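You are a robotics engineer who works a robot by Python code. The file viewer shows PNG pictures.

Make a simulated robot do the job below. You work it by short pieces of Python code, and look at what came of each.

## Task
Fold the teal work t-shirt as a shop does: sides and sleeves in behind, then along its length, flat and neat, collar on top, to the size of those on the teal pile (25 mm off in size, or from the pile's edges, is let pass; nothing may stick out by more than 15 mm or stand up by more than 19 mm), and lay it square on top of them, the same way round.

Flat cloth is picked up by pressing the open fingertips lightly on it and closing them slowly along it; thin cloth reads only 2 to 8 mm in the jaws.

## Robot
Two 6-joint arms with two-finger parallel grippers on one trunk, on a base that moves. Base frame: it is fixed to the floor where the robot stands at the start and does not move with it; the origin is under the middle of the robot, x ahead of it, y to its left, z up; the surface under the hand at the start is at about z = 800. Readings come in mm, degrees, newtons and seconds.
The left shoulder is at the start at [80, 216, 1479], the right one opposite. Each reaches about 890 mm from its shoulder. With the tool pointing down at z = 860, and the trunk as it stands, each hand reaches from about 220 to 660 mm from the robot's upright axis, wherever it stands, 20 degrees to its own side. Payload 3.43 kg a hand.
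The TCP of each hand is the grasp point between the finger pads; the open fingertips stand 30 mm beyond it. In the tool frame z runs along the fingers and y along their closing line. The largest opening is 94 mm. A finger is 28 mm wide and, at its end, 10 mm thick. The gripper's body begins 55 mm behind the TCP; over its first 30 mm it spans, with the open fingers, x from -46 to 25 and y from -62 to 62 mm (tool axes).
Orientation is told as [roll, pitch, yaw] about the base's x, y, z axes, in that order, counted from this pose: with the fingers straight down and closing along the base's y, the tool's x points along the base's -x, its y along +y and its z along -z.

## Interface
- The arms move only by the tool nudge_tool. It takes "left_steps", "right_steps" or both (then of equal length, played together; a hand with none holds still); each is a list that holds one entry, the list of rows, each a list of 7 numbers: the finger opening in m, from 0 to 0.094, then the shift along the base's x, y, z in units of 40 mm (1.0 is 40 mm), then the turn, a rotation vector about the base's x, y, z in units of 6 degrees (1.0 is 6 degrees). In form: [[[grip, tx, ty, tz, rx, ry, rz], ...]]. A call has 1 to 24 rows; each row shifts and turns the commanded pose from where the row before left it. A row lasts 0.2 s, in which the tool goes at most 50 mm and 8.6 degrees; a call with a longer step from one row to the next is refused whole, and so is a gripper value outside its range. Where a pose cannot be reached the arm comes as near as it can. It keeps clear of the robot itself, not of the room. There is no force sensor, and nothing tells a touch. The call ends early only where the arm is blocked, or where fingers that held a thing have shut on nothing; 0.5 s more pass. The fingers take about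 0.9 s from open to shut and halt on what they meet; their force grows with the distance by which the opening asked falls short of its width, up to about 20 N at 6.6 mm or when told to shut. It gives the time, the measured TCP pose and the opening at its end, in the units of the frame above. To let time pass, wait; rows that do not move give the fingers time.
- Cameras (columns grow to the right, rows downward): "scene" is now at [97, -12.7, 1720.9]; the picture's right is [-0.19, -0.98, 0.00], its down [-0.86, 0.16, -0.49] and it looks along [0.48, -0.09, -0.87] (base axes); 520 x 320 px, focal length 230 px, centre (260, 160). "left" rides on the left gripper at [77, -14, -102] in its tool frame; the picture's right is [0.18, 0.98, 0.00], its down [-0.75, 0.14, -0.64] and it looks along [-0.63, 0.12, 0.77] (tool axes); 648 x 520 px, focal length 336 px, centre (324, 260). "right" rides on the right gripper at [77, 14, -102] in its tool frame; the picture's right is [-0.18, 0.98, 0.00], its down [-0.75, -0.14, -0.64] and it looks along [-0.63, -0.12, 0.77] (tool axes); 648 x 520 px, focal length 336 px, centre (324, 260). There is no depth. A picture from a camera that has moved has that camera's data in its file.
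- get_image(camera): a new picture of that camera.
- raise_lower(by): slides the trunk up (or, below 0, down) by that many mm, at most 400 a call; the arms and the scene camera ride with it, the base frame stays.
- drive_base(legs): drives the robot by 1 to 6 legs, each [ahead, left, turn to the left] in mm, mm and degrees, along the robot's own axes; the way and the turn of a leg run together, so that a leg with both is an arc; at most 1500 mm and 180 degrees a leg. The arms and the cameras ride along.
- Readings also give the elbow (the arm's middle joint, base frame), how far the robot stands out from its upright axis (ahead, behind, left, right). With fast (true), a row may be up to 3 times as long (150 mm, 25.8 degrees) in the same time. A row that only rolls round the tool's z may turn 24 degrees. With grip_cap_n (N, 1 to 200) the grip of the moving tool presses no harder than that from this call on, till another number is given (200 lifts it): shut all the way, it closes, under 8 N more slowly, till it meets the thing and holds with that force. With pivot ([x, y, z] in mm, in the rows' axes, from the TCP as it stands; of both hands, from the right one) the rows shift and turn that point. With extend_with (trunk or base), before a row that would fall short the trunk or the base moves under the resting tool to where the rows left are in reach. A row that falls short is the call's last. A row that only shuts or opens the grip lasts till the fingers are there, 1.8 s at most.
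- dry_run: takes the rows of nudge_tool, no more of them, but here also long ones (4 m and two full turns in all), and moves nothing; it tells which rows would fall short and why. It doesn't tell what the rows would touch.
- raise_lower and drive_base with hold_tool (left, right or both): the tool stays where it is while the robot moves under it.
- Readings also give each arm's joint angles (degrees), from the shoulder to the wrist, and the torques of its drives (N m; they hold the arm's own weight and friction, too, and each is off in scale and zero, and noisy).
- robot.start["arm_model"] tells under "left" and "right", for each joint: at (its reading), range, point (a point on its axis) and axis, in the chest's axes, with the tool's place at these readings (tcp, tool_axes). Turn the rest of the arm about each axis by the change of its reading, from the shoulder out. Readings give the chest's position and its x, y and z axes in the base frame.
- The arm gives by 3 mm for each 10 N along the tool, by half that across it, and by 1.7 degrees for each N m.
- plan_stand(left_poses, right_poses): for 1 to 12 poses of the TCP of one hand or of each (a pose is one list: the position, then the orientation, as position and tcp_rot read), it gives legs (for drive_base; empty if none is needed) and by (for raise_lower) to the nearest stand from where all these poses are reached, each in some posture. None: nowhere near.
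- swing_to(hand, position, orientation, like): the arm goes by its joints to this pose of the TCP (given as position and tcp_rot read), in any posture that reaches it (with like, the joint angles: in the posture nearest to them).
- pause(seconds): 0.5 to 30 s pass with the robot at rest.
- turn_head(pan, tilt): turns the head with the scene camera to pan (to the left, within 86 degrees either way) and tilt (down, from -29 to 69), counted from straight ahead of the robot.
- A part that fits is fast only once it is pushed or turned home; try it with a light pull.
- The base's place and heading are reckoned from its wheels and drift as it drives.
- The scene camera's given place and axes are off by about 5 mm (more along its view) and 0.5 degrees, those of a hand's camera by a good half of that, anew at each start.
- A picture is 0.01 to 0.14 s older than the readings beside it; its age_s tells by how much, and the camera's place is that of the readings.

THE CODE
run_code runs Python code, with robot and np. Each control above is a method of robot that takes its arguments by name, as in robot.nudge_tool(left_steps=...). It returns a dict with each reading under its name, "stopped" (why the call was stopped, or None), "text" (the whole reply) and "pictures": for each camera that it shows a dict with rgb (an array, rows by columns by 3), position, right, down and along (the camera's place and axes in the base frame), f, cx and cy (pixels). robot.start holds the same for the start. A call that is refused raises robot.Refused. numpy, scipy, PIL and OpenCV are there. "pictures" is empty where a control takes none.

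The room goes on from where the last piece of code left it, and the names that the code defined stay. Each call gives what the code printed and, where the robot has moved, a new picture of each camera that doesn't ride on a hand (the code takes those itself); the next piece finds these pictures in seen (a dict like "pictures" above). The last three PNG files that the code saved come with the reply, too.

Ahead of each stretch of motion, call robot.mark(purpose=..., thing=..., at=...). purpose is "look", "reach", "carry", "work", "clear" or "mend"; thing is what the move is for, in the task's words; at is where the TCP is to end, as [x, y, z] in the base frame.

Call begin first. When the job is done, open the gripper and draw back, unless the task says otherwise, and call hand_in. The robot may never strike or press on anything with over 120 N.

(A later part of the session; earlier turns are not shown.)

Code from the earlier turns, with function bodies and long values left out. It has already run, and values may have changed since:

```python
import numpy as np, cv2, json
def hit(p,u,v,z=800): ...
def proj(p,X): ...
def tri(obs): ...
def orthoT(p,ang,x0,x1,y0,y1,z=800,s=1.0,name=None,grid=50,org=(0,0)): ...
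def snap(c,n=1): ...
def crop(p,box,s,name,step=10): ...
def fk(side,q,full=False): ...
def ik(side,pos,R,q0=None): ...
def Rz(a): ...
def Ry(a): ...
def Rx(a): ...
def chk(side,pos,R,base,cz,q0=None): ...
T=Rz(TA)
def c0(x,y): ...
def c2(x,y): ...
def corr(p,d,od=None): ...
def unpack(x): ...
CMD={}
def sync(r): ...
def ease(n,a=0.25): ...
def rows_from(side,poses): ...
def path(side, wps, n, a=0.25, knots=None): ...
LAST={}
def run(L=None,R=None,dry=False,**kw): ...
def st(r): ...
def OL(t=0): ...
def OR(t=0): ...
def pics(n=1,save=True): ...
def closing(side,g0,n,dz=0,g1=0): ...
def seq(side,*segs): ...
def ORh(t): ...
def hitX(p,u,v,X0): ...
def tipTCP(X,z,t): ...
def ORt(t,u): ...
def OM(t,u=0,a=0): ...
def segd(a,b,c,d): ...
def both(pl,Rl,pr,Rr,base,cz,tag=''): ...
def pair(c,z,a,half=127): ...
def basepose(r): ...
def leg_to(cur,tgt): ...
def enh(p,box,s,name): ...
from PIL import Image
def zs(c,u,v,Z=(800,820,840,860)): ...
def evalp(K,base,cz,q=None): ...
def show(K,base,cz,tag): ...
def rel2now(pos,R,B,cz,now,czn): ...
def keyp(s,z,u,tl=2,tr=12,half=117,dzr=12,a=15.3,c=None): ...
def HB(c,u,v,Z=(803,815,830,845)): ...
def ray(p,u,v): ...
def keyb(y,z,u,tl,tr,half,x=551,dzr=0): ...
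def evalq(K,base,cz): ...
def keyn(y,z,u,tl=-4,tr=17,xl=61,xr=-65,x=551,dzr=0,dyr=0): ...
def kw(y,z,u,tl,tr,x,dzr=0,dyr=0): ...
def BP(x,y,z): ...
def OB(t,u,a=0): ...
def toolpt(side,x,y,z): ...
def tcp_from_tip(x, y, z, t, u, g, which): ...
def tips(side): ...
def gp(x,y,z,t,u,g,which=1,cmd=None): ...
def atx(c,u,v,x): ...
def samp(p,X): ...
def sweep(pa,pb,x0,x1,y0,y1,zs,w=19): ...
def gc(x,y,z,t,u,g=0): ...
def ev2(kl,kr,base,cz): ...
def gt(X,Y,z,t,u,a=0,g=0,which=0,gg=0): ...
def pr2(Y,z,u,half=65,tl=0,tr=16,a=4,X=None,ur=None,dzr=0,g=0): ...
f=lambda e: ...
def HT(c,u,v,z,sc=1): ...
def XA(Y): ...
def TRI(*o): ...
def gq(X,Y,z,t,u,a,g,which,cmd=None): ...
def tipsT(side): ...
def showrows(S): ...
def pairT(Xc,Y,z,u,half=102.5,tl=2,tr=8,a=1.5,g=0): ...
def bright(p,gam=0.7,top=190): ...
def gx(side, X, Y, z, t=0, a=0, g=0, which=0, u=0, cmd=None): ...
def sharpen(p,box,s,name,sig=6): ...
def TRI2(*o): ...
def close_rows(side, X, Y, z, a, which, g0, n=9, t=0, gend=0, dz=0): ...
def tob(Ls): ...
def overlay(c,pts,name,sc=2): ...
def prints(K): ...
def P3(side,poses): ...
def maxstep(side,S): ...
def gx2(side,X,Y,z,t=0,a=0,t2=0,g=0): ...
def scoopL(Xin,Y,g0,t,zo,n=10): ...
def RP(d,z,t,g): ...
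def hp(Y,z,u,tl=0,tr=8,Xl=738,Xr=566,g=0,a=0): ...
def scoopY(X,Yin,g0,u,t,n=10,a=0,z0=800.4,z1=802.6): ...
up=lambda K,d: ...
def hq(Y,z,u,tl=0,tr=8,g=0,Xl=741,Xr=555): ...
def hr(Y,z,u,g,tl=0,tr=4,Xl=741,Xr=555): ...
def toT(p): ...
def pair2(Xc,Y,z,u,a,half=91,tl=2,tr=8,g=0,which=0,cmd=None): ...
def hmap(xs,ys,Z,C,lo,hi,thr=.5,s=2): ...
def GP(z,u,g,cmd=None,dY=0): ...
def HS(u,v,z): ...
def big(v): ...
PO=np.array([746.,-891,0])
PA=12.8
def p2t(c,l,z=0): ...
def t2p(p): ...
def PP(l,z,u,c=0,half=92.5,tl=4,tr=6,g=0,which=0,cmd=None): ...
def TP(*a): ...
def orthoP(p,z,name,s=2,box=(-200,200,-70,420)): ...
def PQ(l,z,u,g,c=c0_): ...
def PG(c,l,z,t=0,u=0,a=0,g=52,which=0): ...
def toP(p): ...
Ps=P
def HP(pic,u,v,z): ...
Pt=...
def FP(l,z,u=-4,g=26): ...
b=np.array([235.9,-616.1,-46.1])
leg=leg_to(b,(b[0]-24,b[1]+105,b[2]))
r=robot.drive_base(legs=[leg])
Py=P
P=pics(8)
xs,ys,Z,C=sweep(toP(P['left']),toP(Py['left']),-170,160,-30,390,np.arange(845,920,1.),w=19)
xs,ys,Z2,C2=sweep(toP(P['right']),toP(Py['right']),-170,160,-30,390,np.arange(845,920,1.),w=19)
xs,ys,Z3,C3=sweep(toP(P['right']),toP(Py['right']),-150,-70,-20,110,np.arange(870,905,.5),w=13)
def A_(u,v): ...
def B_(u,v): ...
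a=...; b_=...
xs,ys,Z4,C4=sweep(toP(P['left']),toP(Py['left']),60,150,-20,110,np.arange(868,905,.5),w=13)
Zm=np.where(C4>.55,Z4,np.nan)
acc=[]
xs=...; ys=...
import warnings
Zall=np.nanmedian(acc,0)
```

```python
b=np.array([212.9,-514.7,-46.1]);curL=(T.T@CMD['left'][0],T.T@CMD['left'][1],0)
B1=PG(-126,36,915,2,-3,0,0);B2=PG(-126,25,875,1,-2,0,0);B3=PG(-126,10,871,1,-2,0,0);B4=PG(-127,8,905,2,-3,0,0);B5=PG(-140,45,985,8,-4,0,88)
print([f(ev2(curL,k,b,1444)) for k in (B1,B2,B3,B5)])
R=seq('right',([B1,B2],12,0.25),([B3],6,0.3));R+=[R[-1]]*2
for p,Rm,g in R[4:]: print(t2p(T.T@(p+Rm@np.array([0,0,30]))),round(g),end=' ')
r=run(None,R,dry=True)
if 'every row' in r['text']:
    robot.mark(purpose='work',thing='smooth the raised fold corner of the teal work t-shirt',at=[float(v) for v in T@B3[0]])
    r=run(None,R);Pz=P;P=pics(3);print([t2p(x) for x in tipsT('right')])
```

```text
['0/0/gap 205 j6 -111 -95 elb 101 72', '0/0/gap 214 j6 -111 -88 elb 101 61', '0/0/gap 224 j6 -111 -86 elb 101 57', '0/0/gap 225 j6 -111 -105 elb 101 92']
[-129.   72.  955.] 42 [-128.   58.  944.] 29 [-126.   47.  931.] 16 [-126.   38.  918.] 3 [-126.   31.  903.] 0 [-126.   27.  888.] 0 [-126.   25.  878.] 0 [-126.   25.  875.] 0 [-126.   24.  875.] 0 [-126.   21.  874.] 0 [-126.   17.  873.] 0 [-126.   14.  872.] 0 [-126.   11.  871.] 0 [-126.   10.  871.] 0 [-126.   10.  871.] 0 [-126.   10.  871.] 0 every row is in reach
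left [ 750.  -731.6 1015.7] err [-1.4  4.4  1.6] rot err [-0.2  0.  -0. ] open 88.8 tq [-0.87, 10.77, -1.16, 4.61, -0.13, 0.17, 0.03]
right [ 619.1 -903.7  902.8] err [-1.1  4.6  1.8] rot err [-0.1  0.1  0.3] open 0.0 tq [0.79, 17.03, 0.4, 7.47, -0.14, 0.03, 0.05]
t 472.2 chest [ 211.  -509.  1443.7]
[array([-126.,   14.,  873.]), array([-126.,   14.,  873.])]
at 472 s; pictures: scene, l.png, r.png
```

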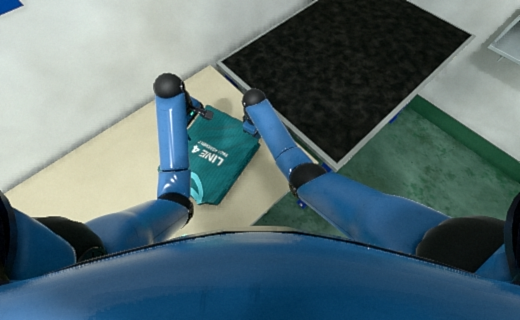

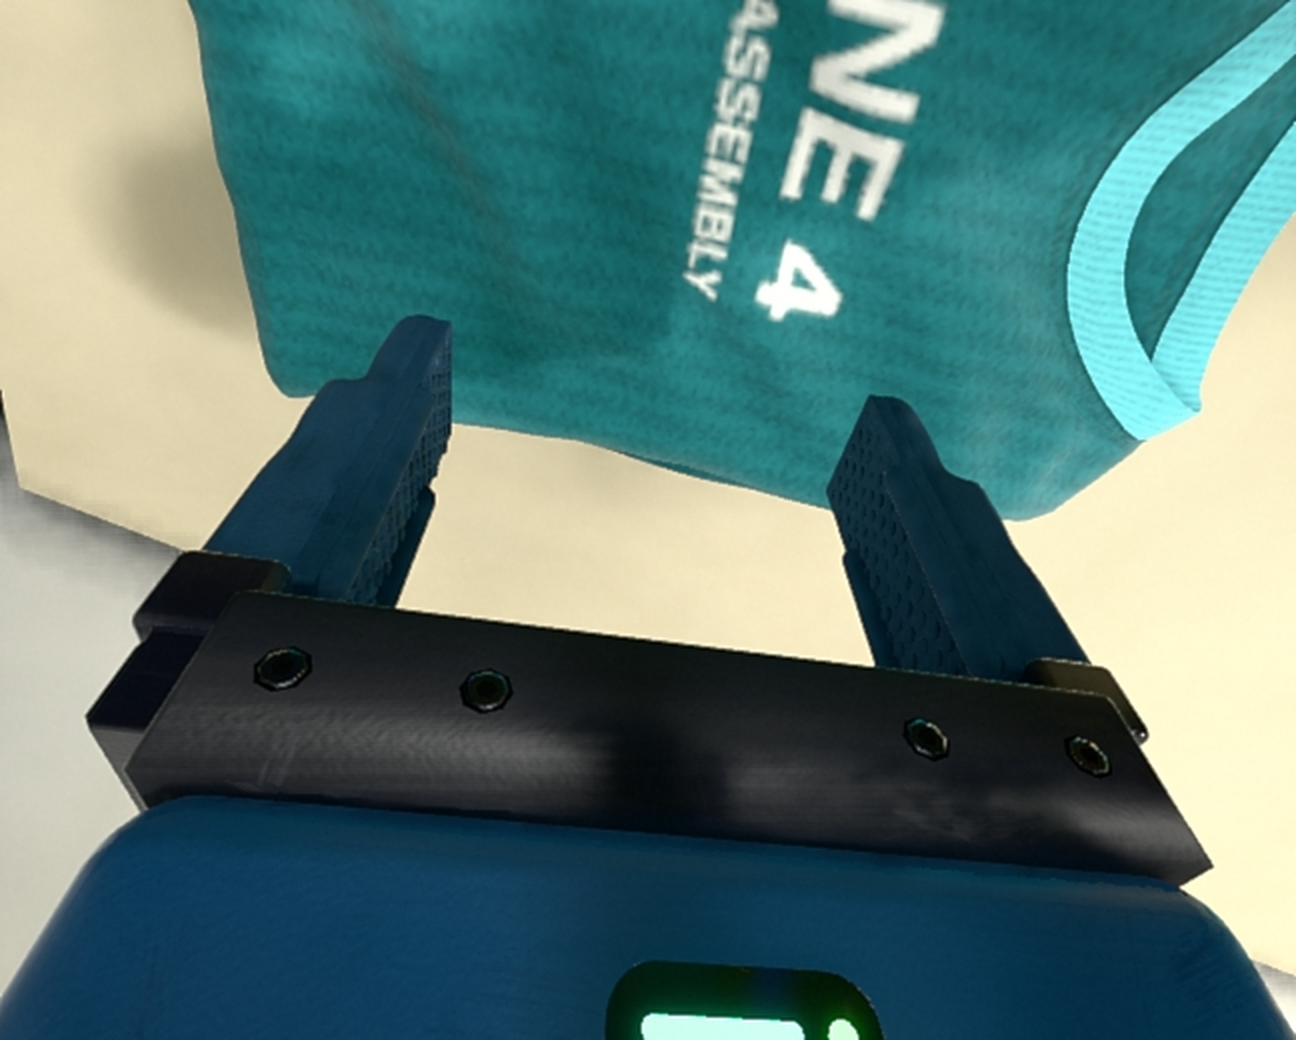

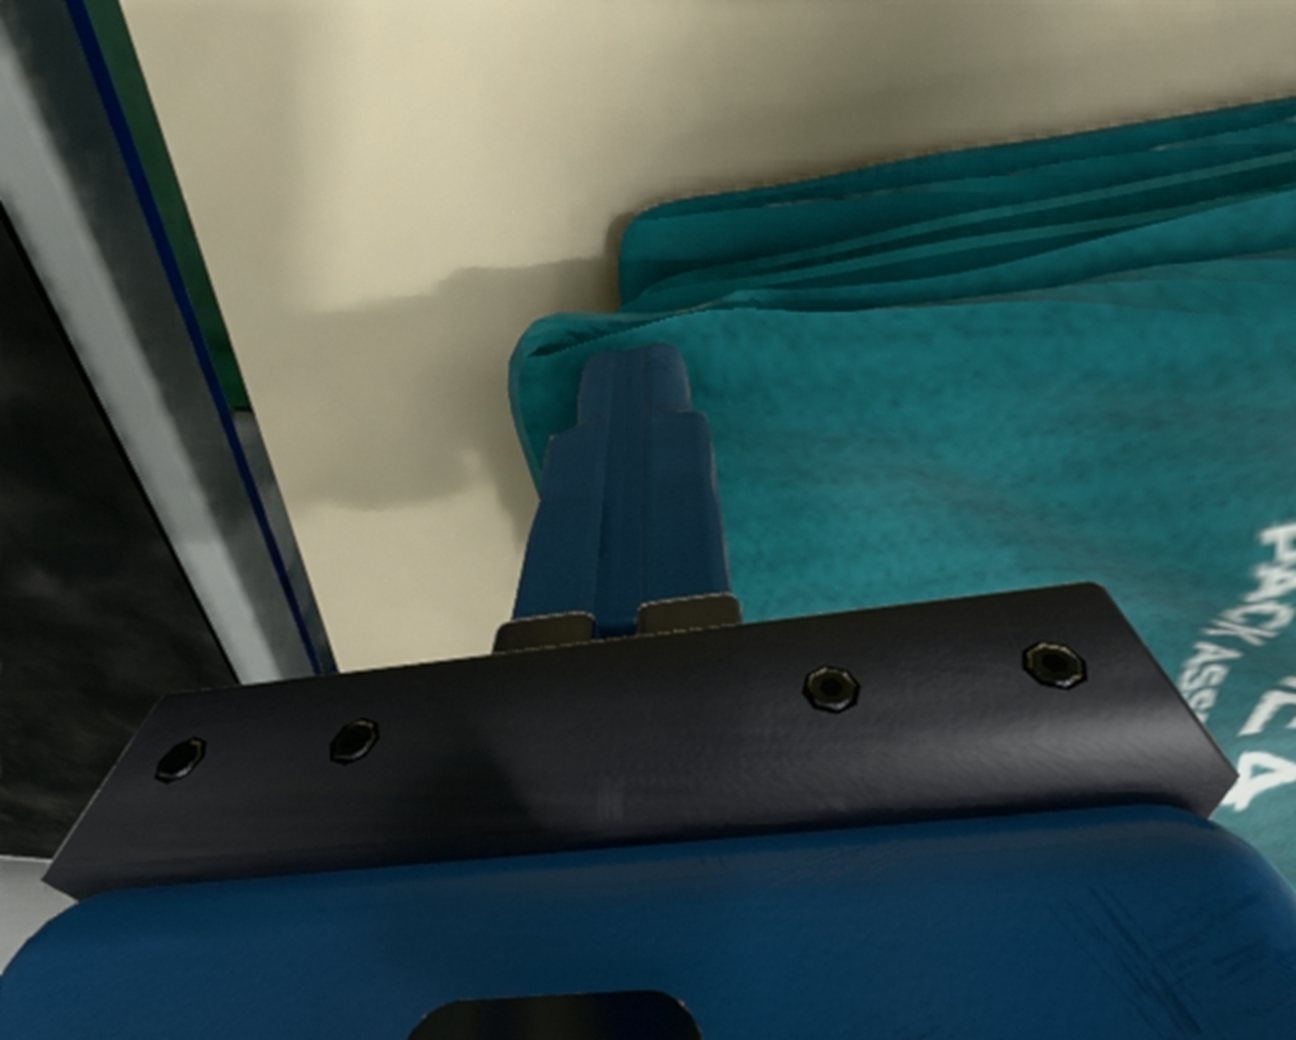

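```python
B4=PG(-126,11,915,2,-3,0,0);B5=PG(-135,25,960,6,-4,0,80)
R=seq('right',([B4,B5],9,0.3,[.5,1]))
robot.mark(purpose='clear',thing='folded teal work t-shirt on the teal pile',at=[float(v) for v in T@PG(-150,120,1000,8,-4,0,88)[0]])
r=run(None,R);Pa2=pics(8,False)
B6=PG(-150,110,995,8,-4,0,90)
R=seq('right',([B6],7,0.35));r=run(None,R);P=pics(8)
xs,ys,Z2,C2=sweep(toP(P['right']),toP(Pa2['right']),-170,160,-30,390,np.arange(845,920,1.),w=15)
Image.fromarray(hmap(xs,ys,Z2,C2,855,905,.5,3)).save('h.png')
Image.fromarray(Pa2['right']['rgb']).resize((1296,1040),Image.LANCZOS).save('l.png')
```

```text
left [ 750.2 -731.8 1015.6] err [-1.3  4.2  1.5] rot err [-0.2  0.  -0. ] open 88.8 tq [-0.94, 10.71, -1.1, 4.72, -0.09, 0.19, 0.01]
right [ 604.2 -890.6  990.9] err [-1.1  4.6  1.1] rot err [-0.2  0.1 -0.1] open 79.7 tq [1.04, 16.81, 0.4, 7.54, 0.06, 0.06, -0.03]
t 474.7 chest [ 211.1 -509.3 1443.7]
left [ 750.3 -731.9 1015.5] err [-1.1  4.1  1.4] rot err [-0.2  0.  -0. ] open 88.8 tq [-1.07, 10.71, -0.84, 4.47, -0.08, 0.13, -0.04]
right [ 570.  -811.4 1025.8] err [-0.8  4.4  1.2] rot err [-0.4  0.1  0.2] open 88.7 tq [1.07, 14.26, 0.39, 7.14, 0.12, 0.15, -0.03]
t 476.5 chest [ 211.3 -509.3 1443.7]
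at 476 s; pictures: scene, r.png, h.png, l.png
```

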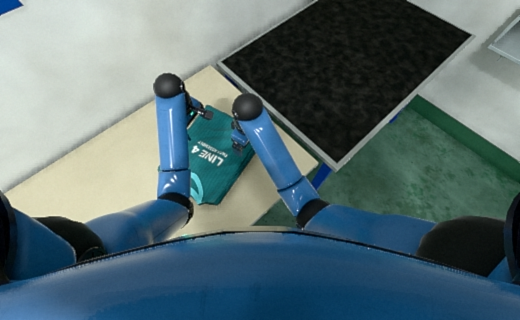

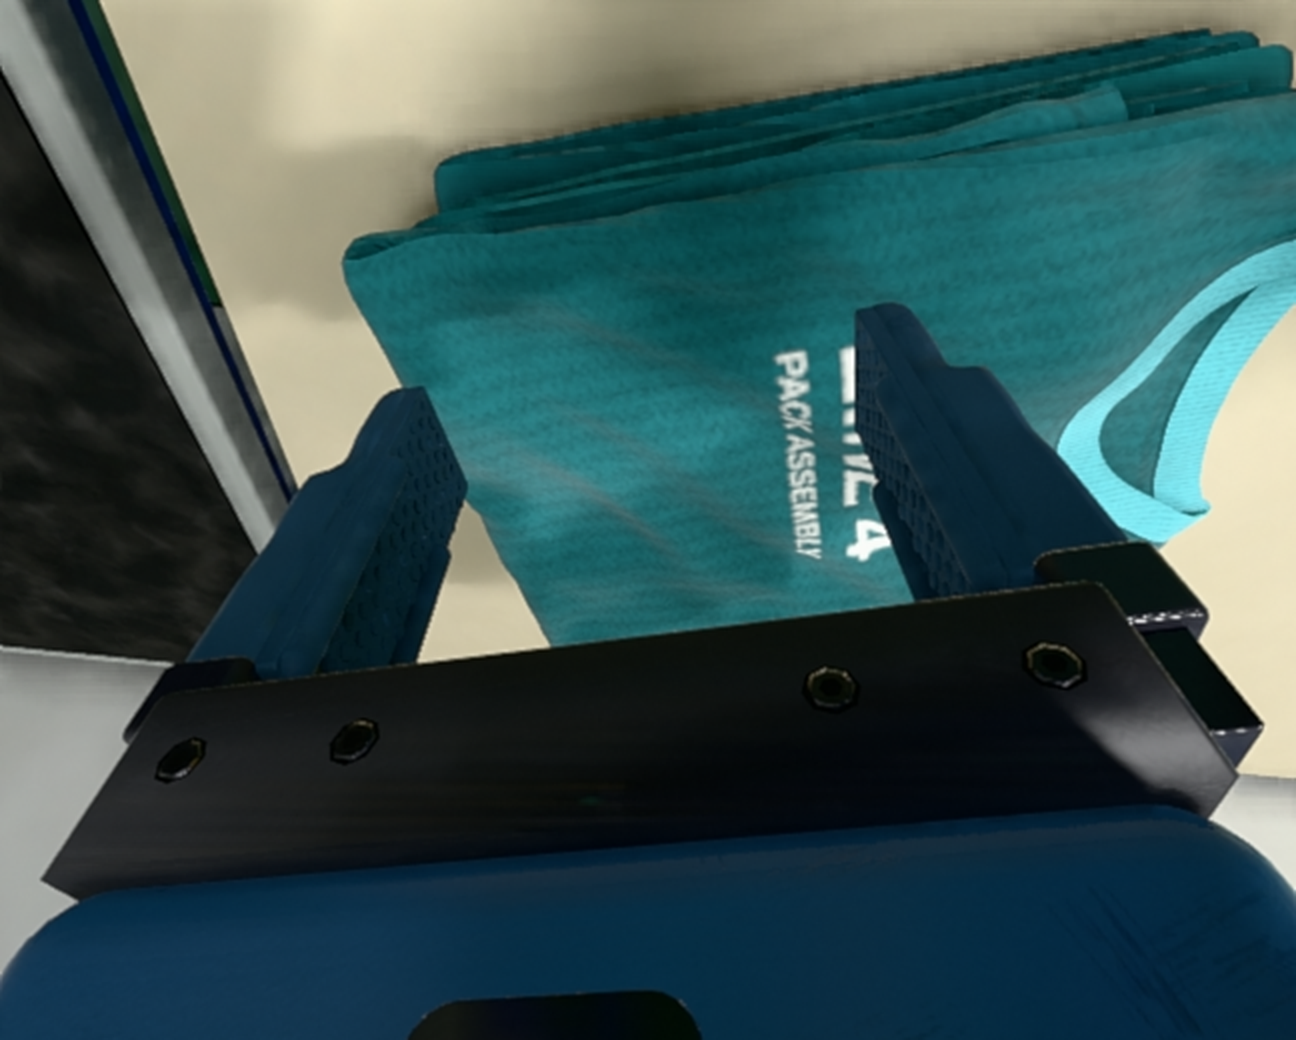

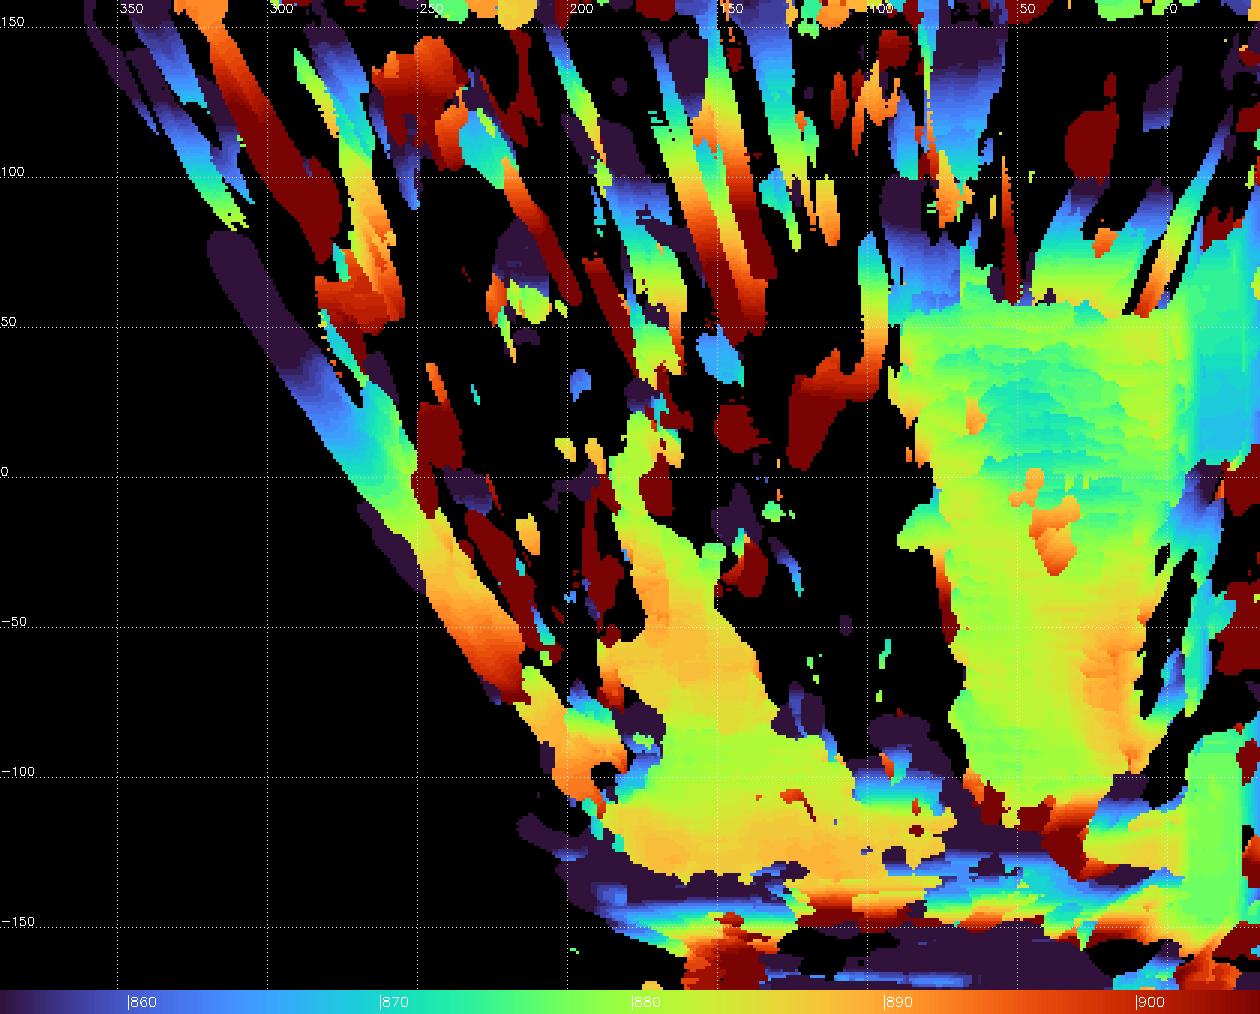

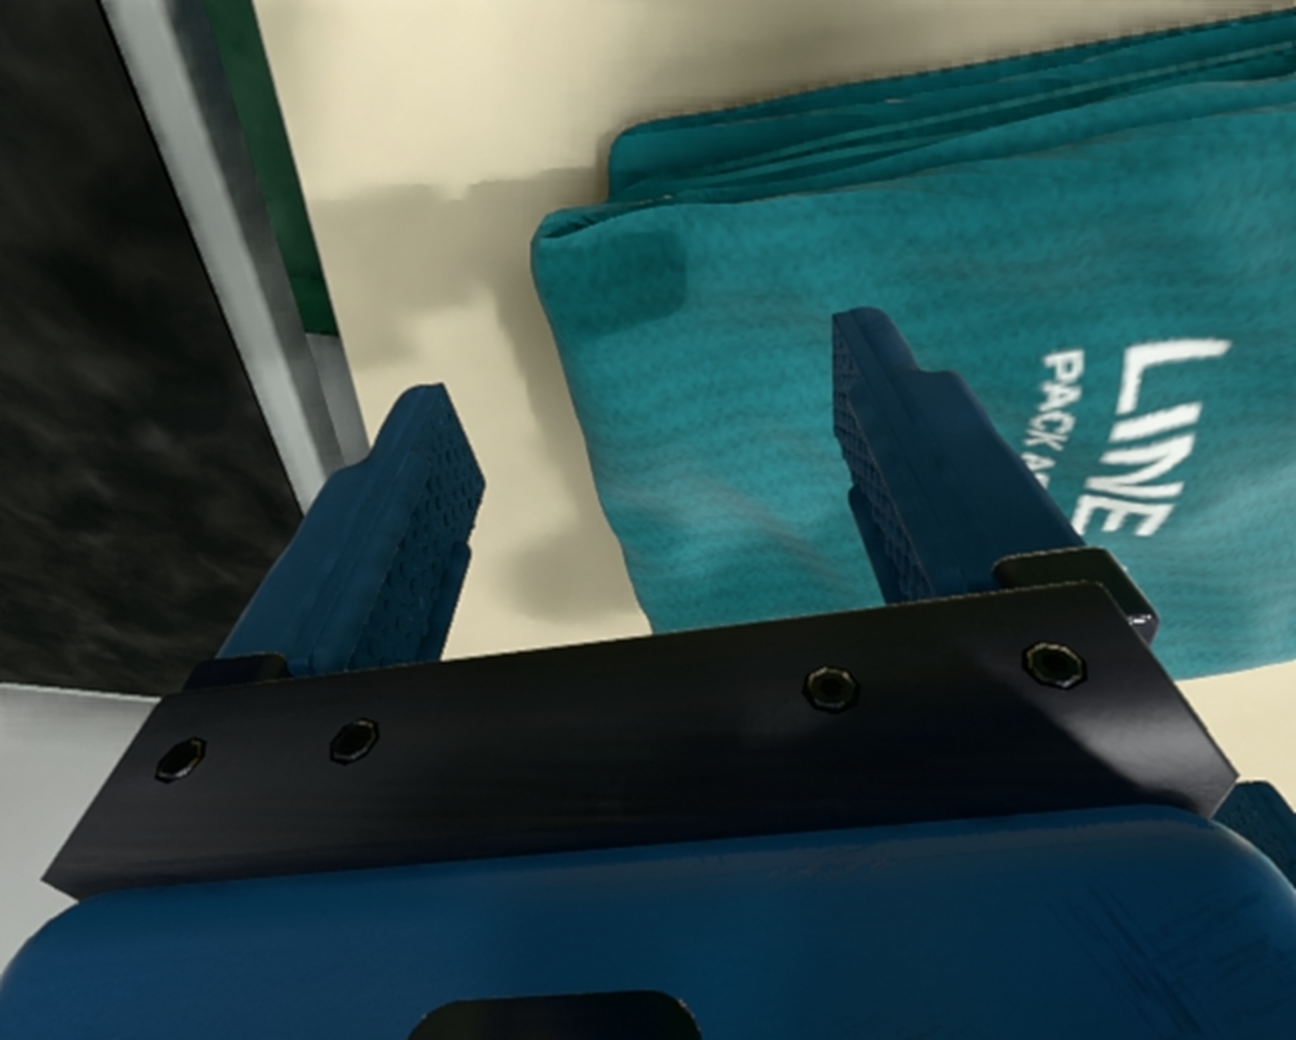

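```python
print('fold R',[HP(Pa2['right'],u/2,v/2,876) for u,v in((531,255),(560,360),(598,490),(652,630))])
print('near corner',TP((P['right'],347/2,255/2),(Pa2['right'],539/2,232/2)))
print('far tip',TP((P['left'],1200/2,408/2),(P['right'],1210/2,507/2)))
print('hem near',HP(P['right'],1110/2,82/2,862),'top',HP(P['right'],1128/2,120/2,877),'pile',HP(P['right'],1208/2,29/2,804),HP(P['right'],437/2,175/2,811))
xs,ys,Z,C=sweep(toP(P['left']),toP(P['right']),-150,150,100,380,np.arange(848,910,1.),w=17)
Image.fromarray(hmap(xs,ys,Z,C,855,905,.5,3)).save('h.png')
orthoP(bright(P['left'],0.8,210),877,'a.png');orthoP(bright(P['scene'],0.8,210),870,'b.png')
```

```text
fold R [array([-135.,  -13.,  876.]), array([-97., -15., 876.]), array([-31., -17., 876.]), array([ 75., -14., 876.])]
near corner (array([-142.,   -9.,  878.]), np.float64(0.2))
far tip (array([ 63., 365., 862.]), np.float64(1.7))
hem near [-150.  256.  862.] top [-144.  257.  877.] pile [-141.  313.  804.] [-142.   10.  811.]
at 476 s; pictures: h.png, a.png, b.png
```

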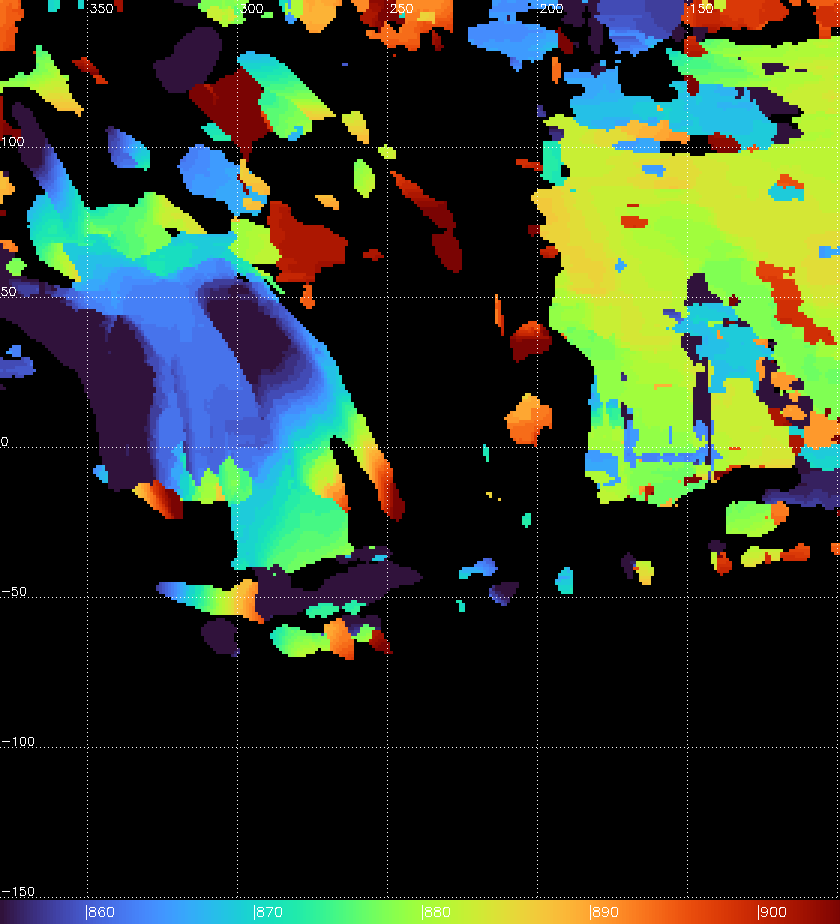

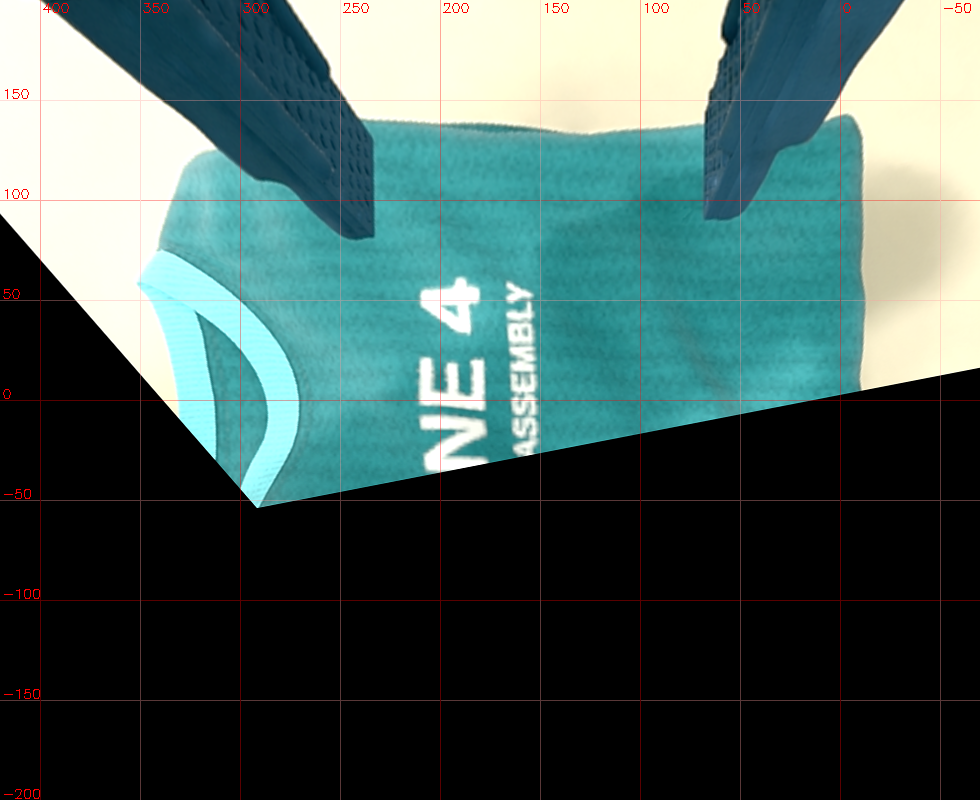

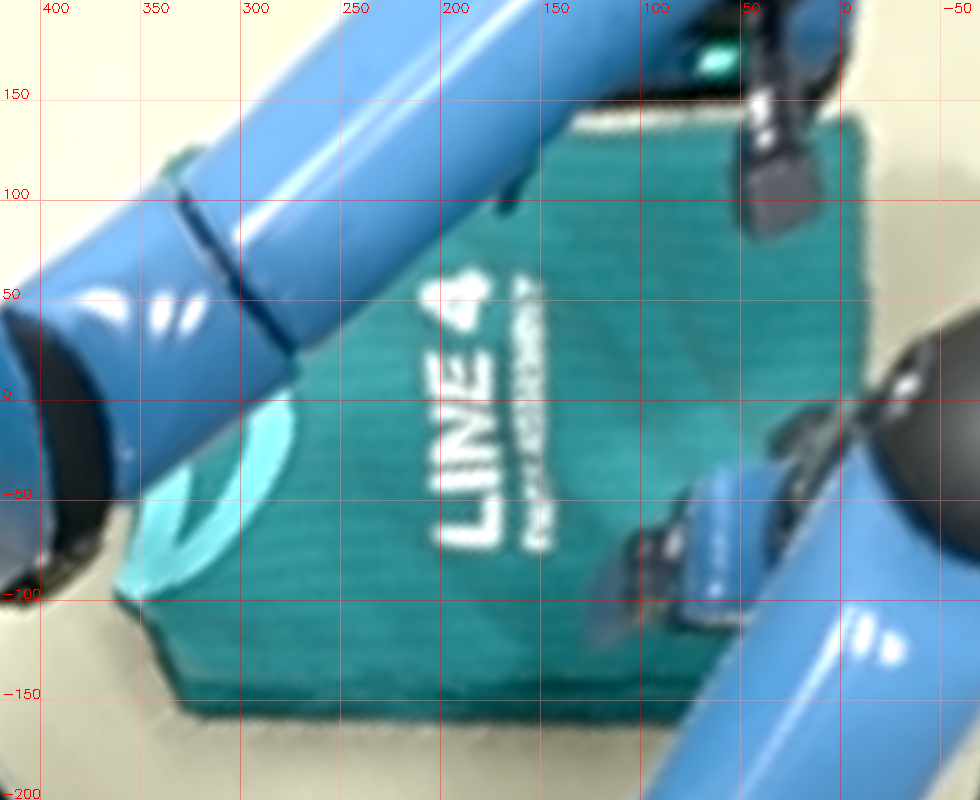

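```python
d=T@Rz(-46.1)@np.array([-300.,0,0])
robot.mark(purpose='clear',thing='folded teal work t-shirt on the teal pile',at=[float(v) for v in CMD['left'][0]+d])
r=robot.drive_base(legs=[[-300,0,0]]);LAST['r']=r;sync(r);st(r);print(basepose(r))
Pfin=P;P=pics(8)
Image.fromarray(bright(P['scene'],0.8,210)['rgb'][20:220,130:390]).resize((1300,1000),Image.LANCZOS).save('s.png')
```

```text
left [ 530.2 -513.9 1017.6] err [0. 0. 0.] rot err [0. 0. 0.] open 88.8 tq [-1.07, 11.26, -1.26, 4.73, 0.05, 0.2, -0.02]
right [ 348.9 -591.1 1027.6] err [0. 0. 0.] rot err [0. 0. 0.] open 88.7 tq [0.93, 14.45, 0.27, 7.42, -0.01, 0.23, 0.01]
t 478.4 chest [  -6.7 -282.5 1443.6]
[  -3.2 -284.5  -46.8]
at 478 s; pictures: scene, l.png, r.png, s.png
```

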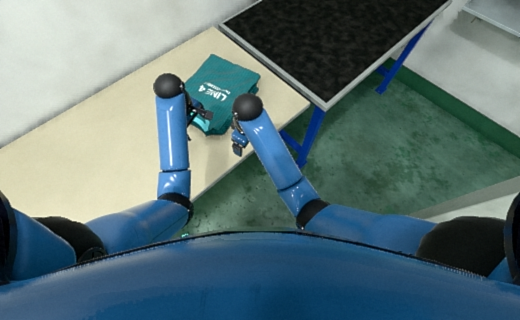

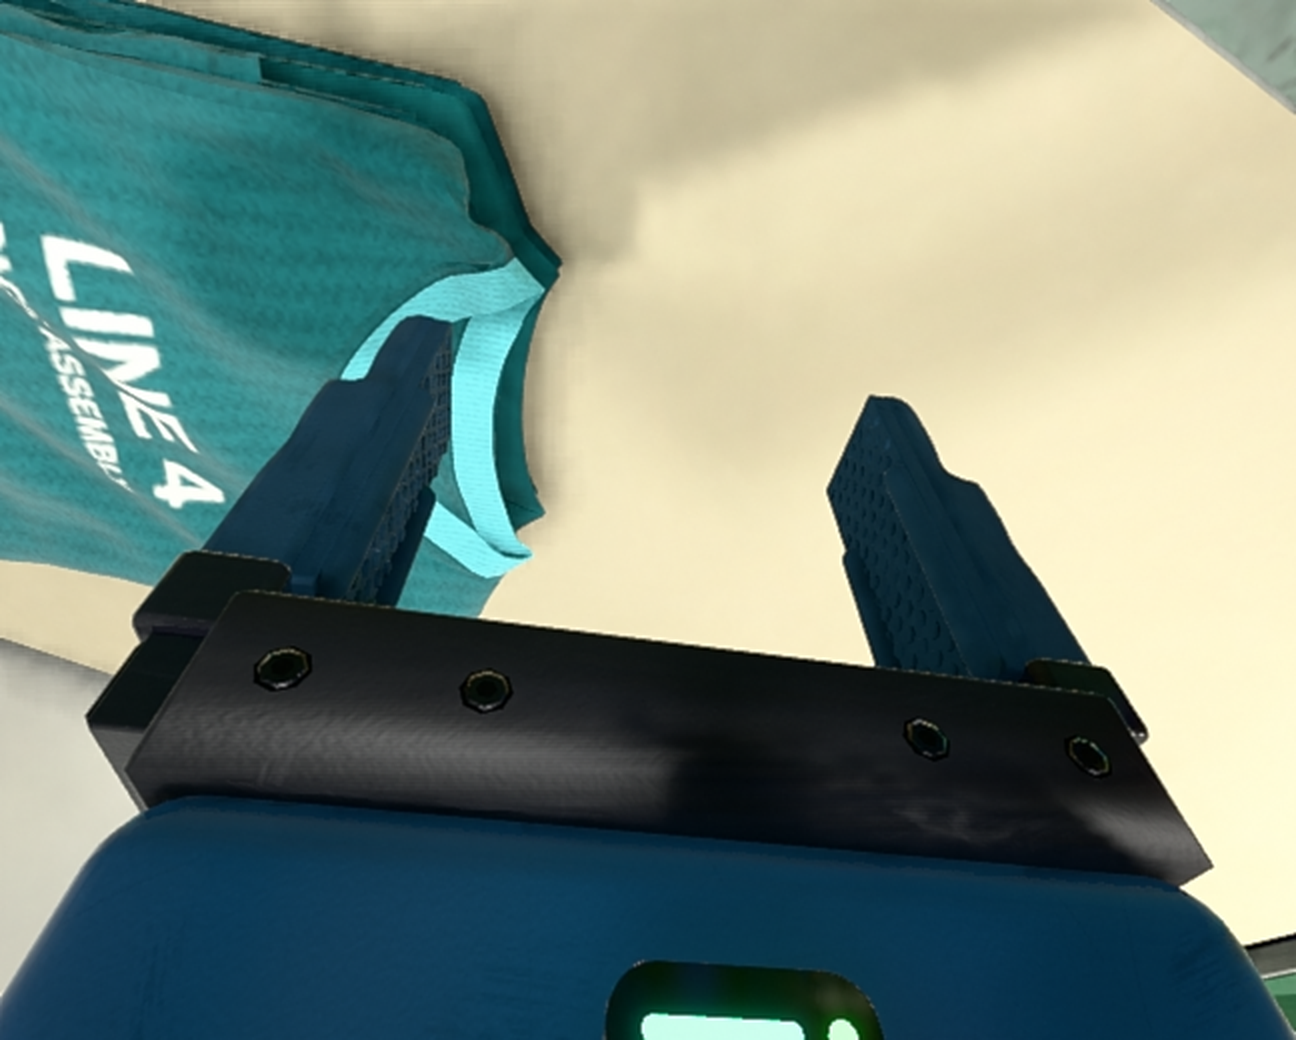

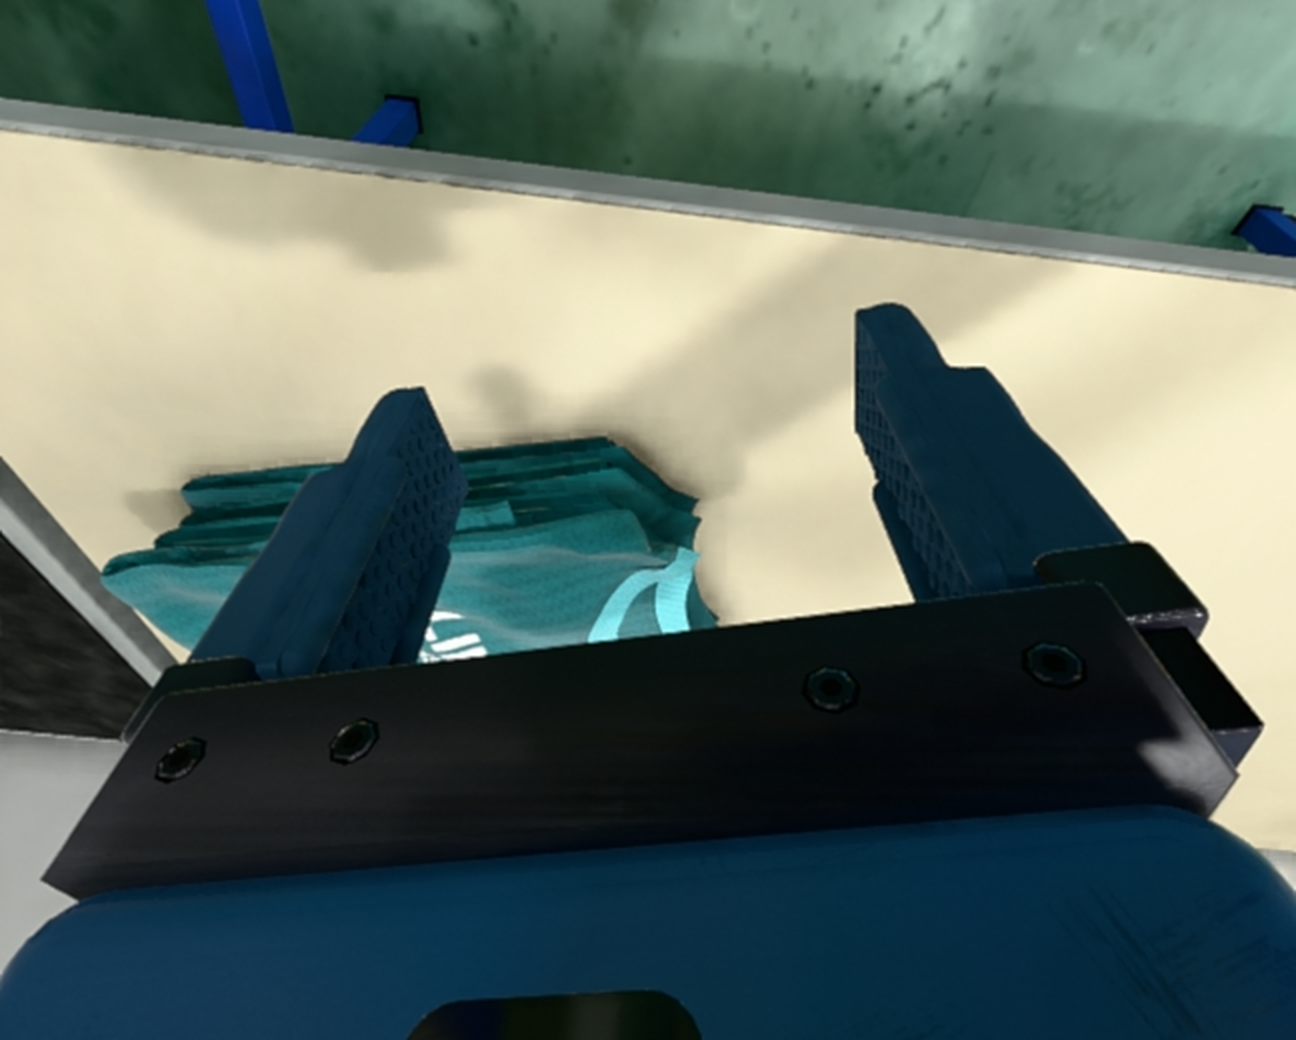

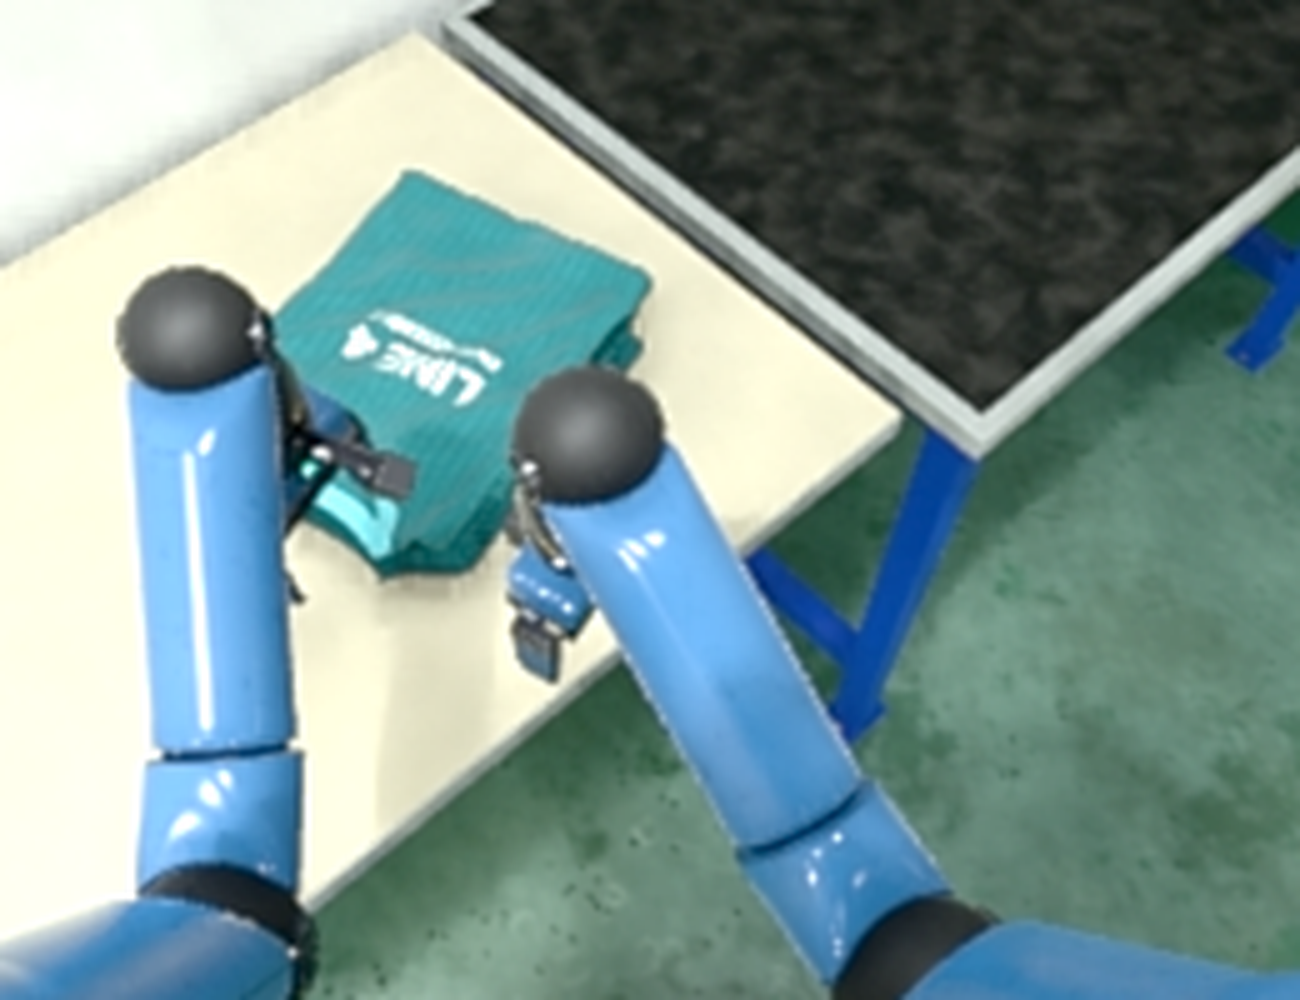

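```python
out=[]
for pa,pb in ((P['left'],Pfin['right']),(P['left'],Pfin['left']),(Pfin['left'],Pa2['right'])):
    xs,ys,Z,C=sweep(toP(pa),toP(pb),-150,150,40,370,np.arange(852,915,1.),w=17);out.append(hmap(xs,ys,Z,C,855,910,.5,2))
Image.fromarray(np.hstack(out)).save('h.png')
enh(P['left'],(0,90,200,300),5,'a.png')
```

```text
at 478 s; pictures: h.png, a.png
```

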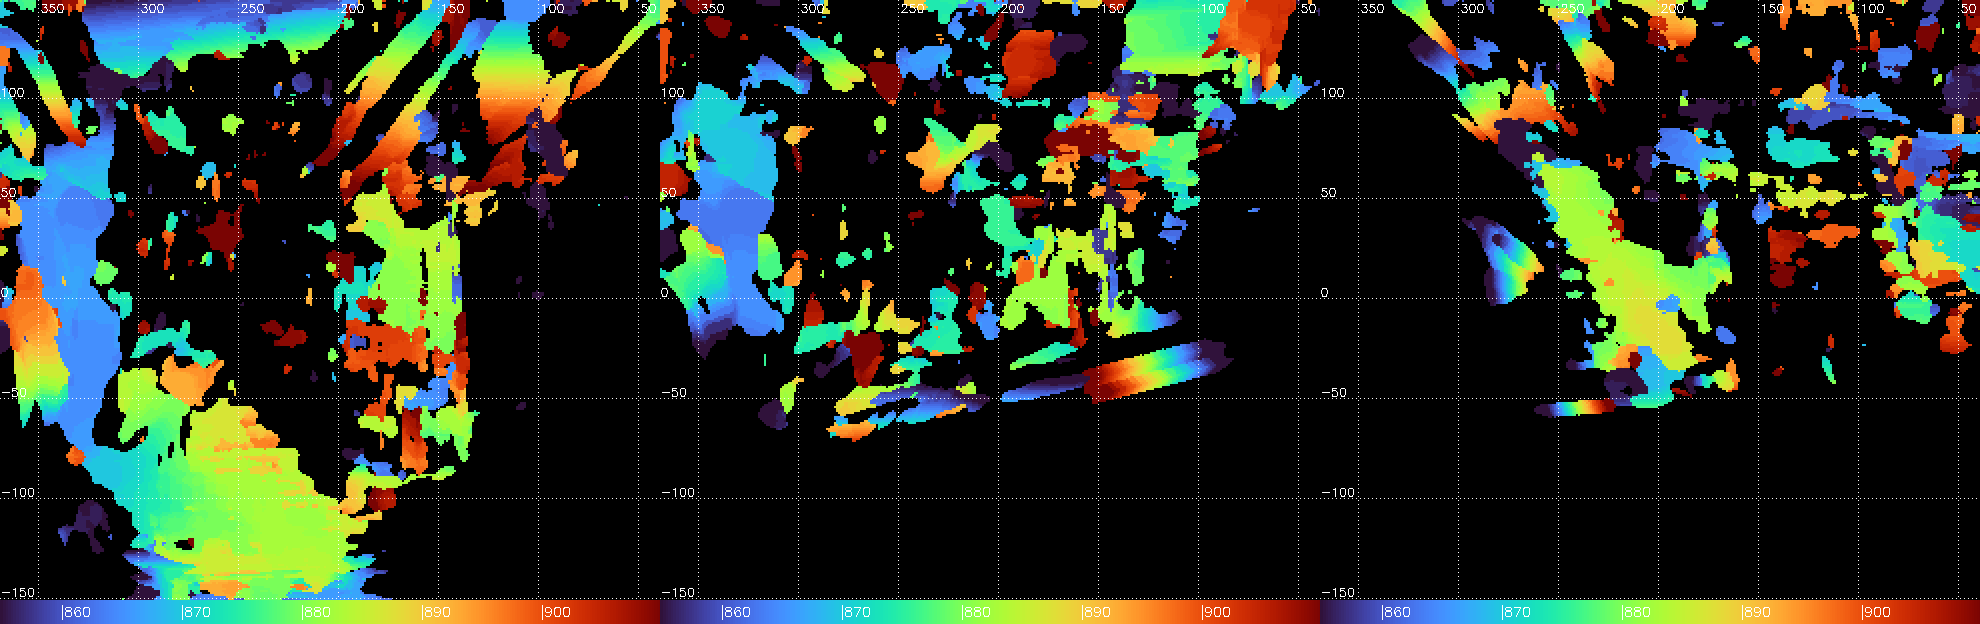

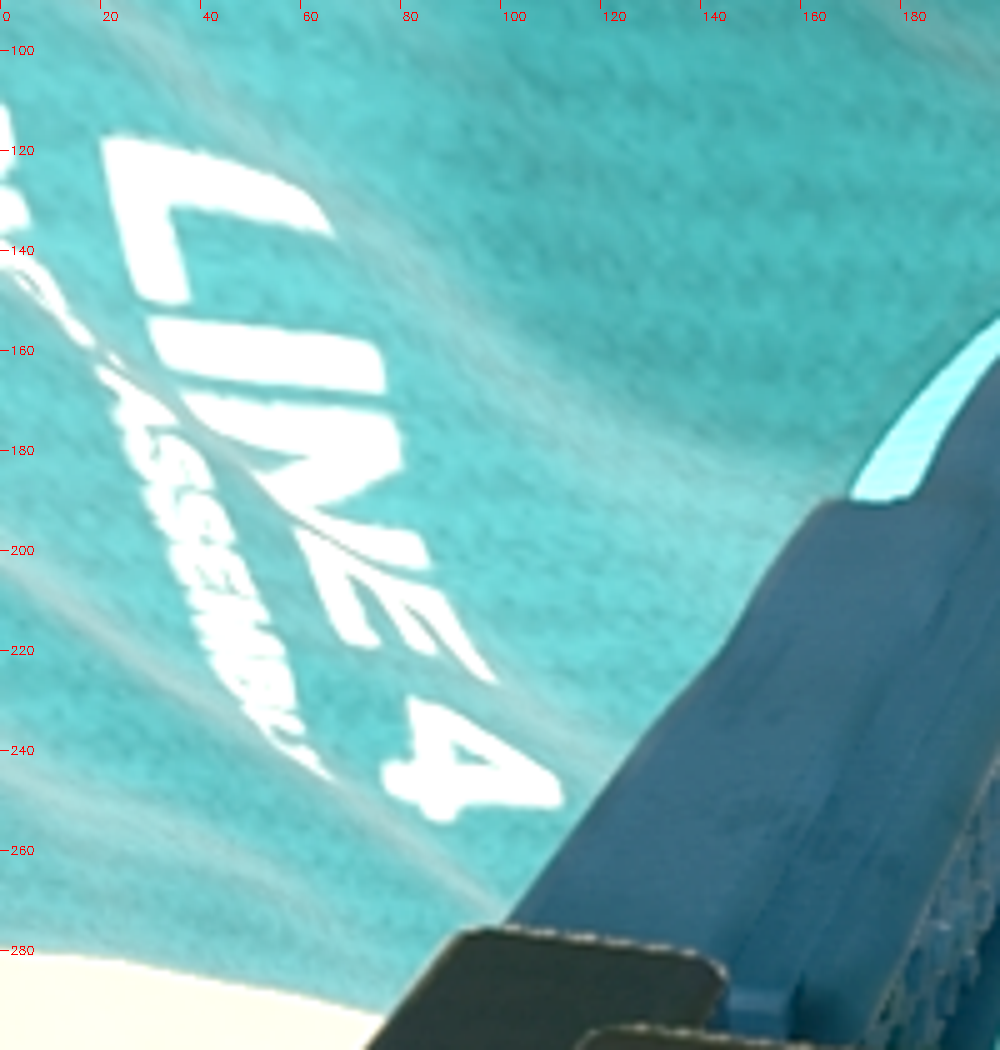

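Request:
hand_in()

```text
Handed in.
```

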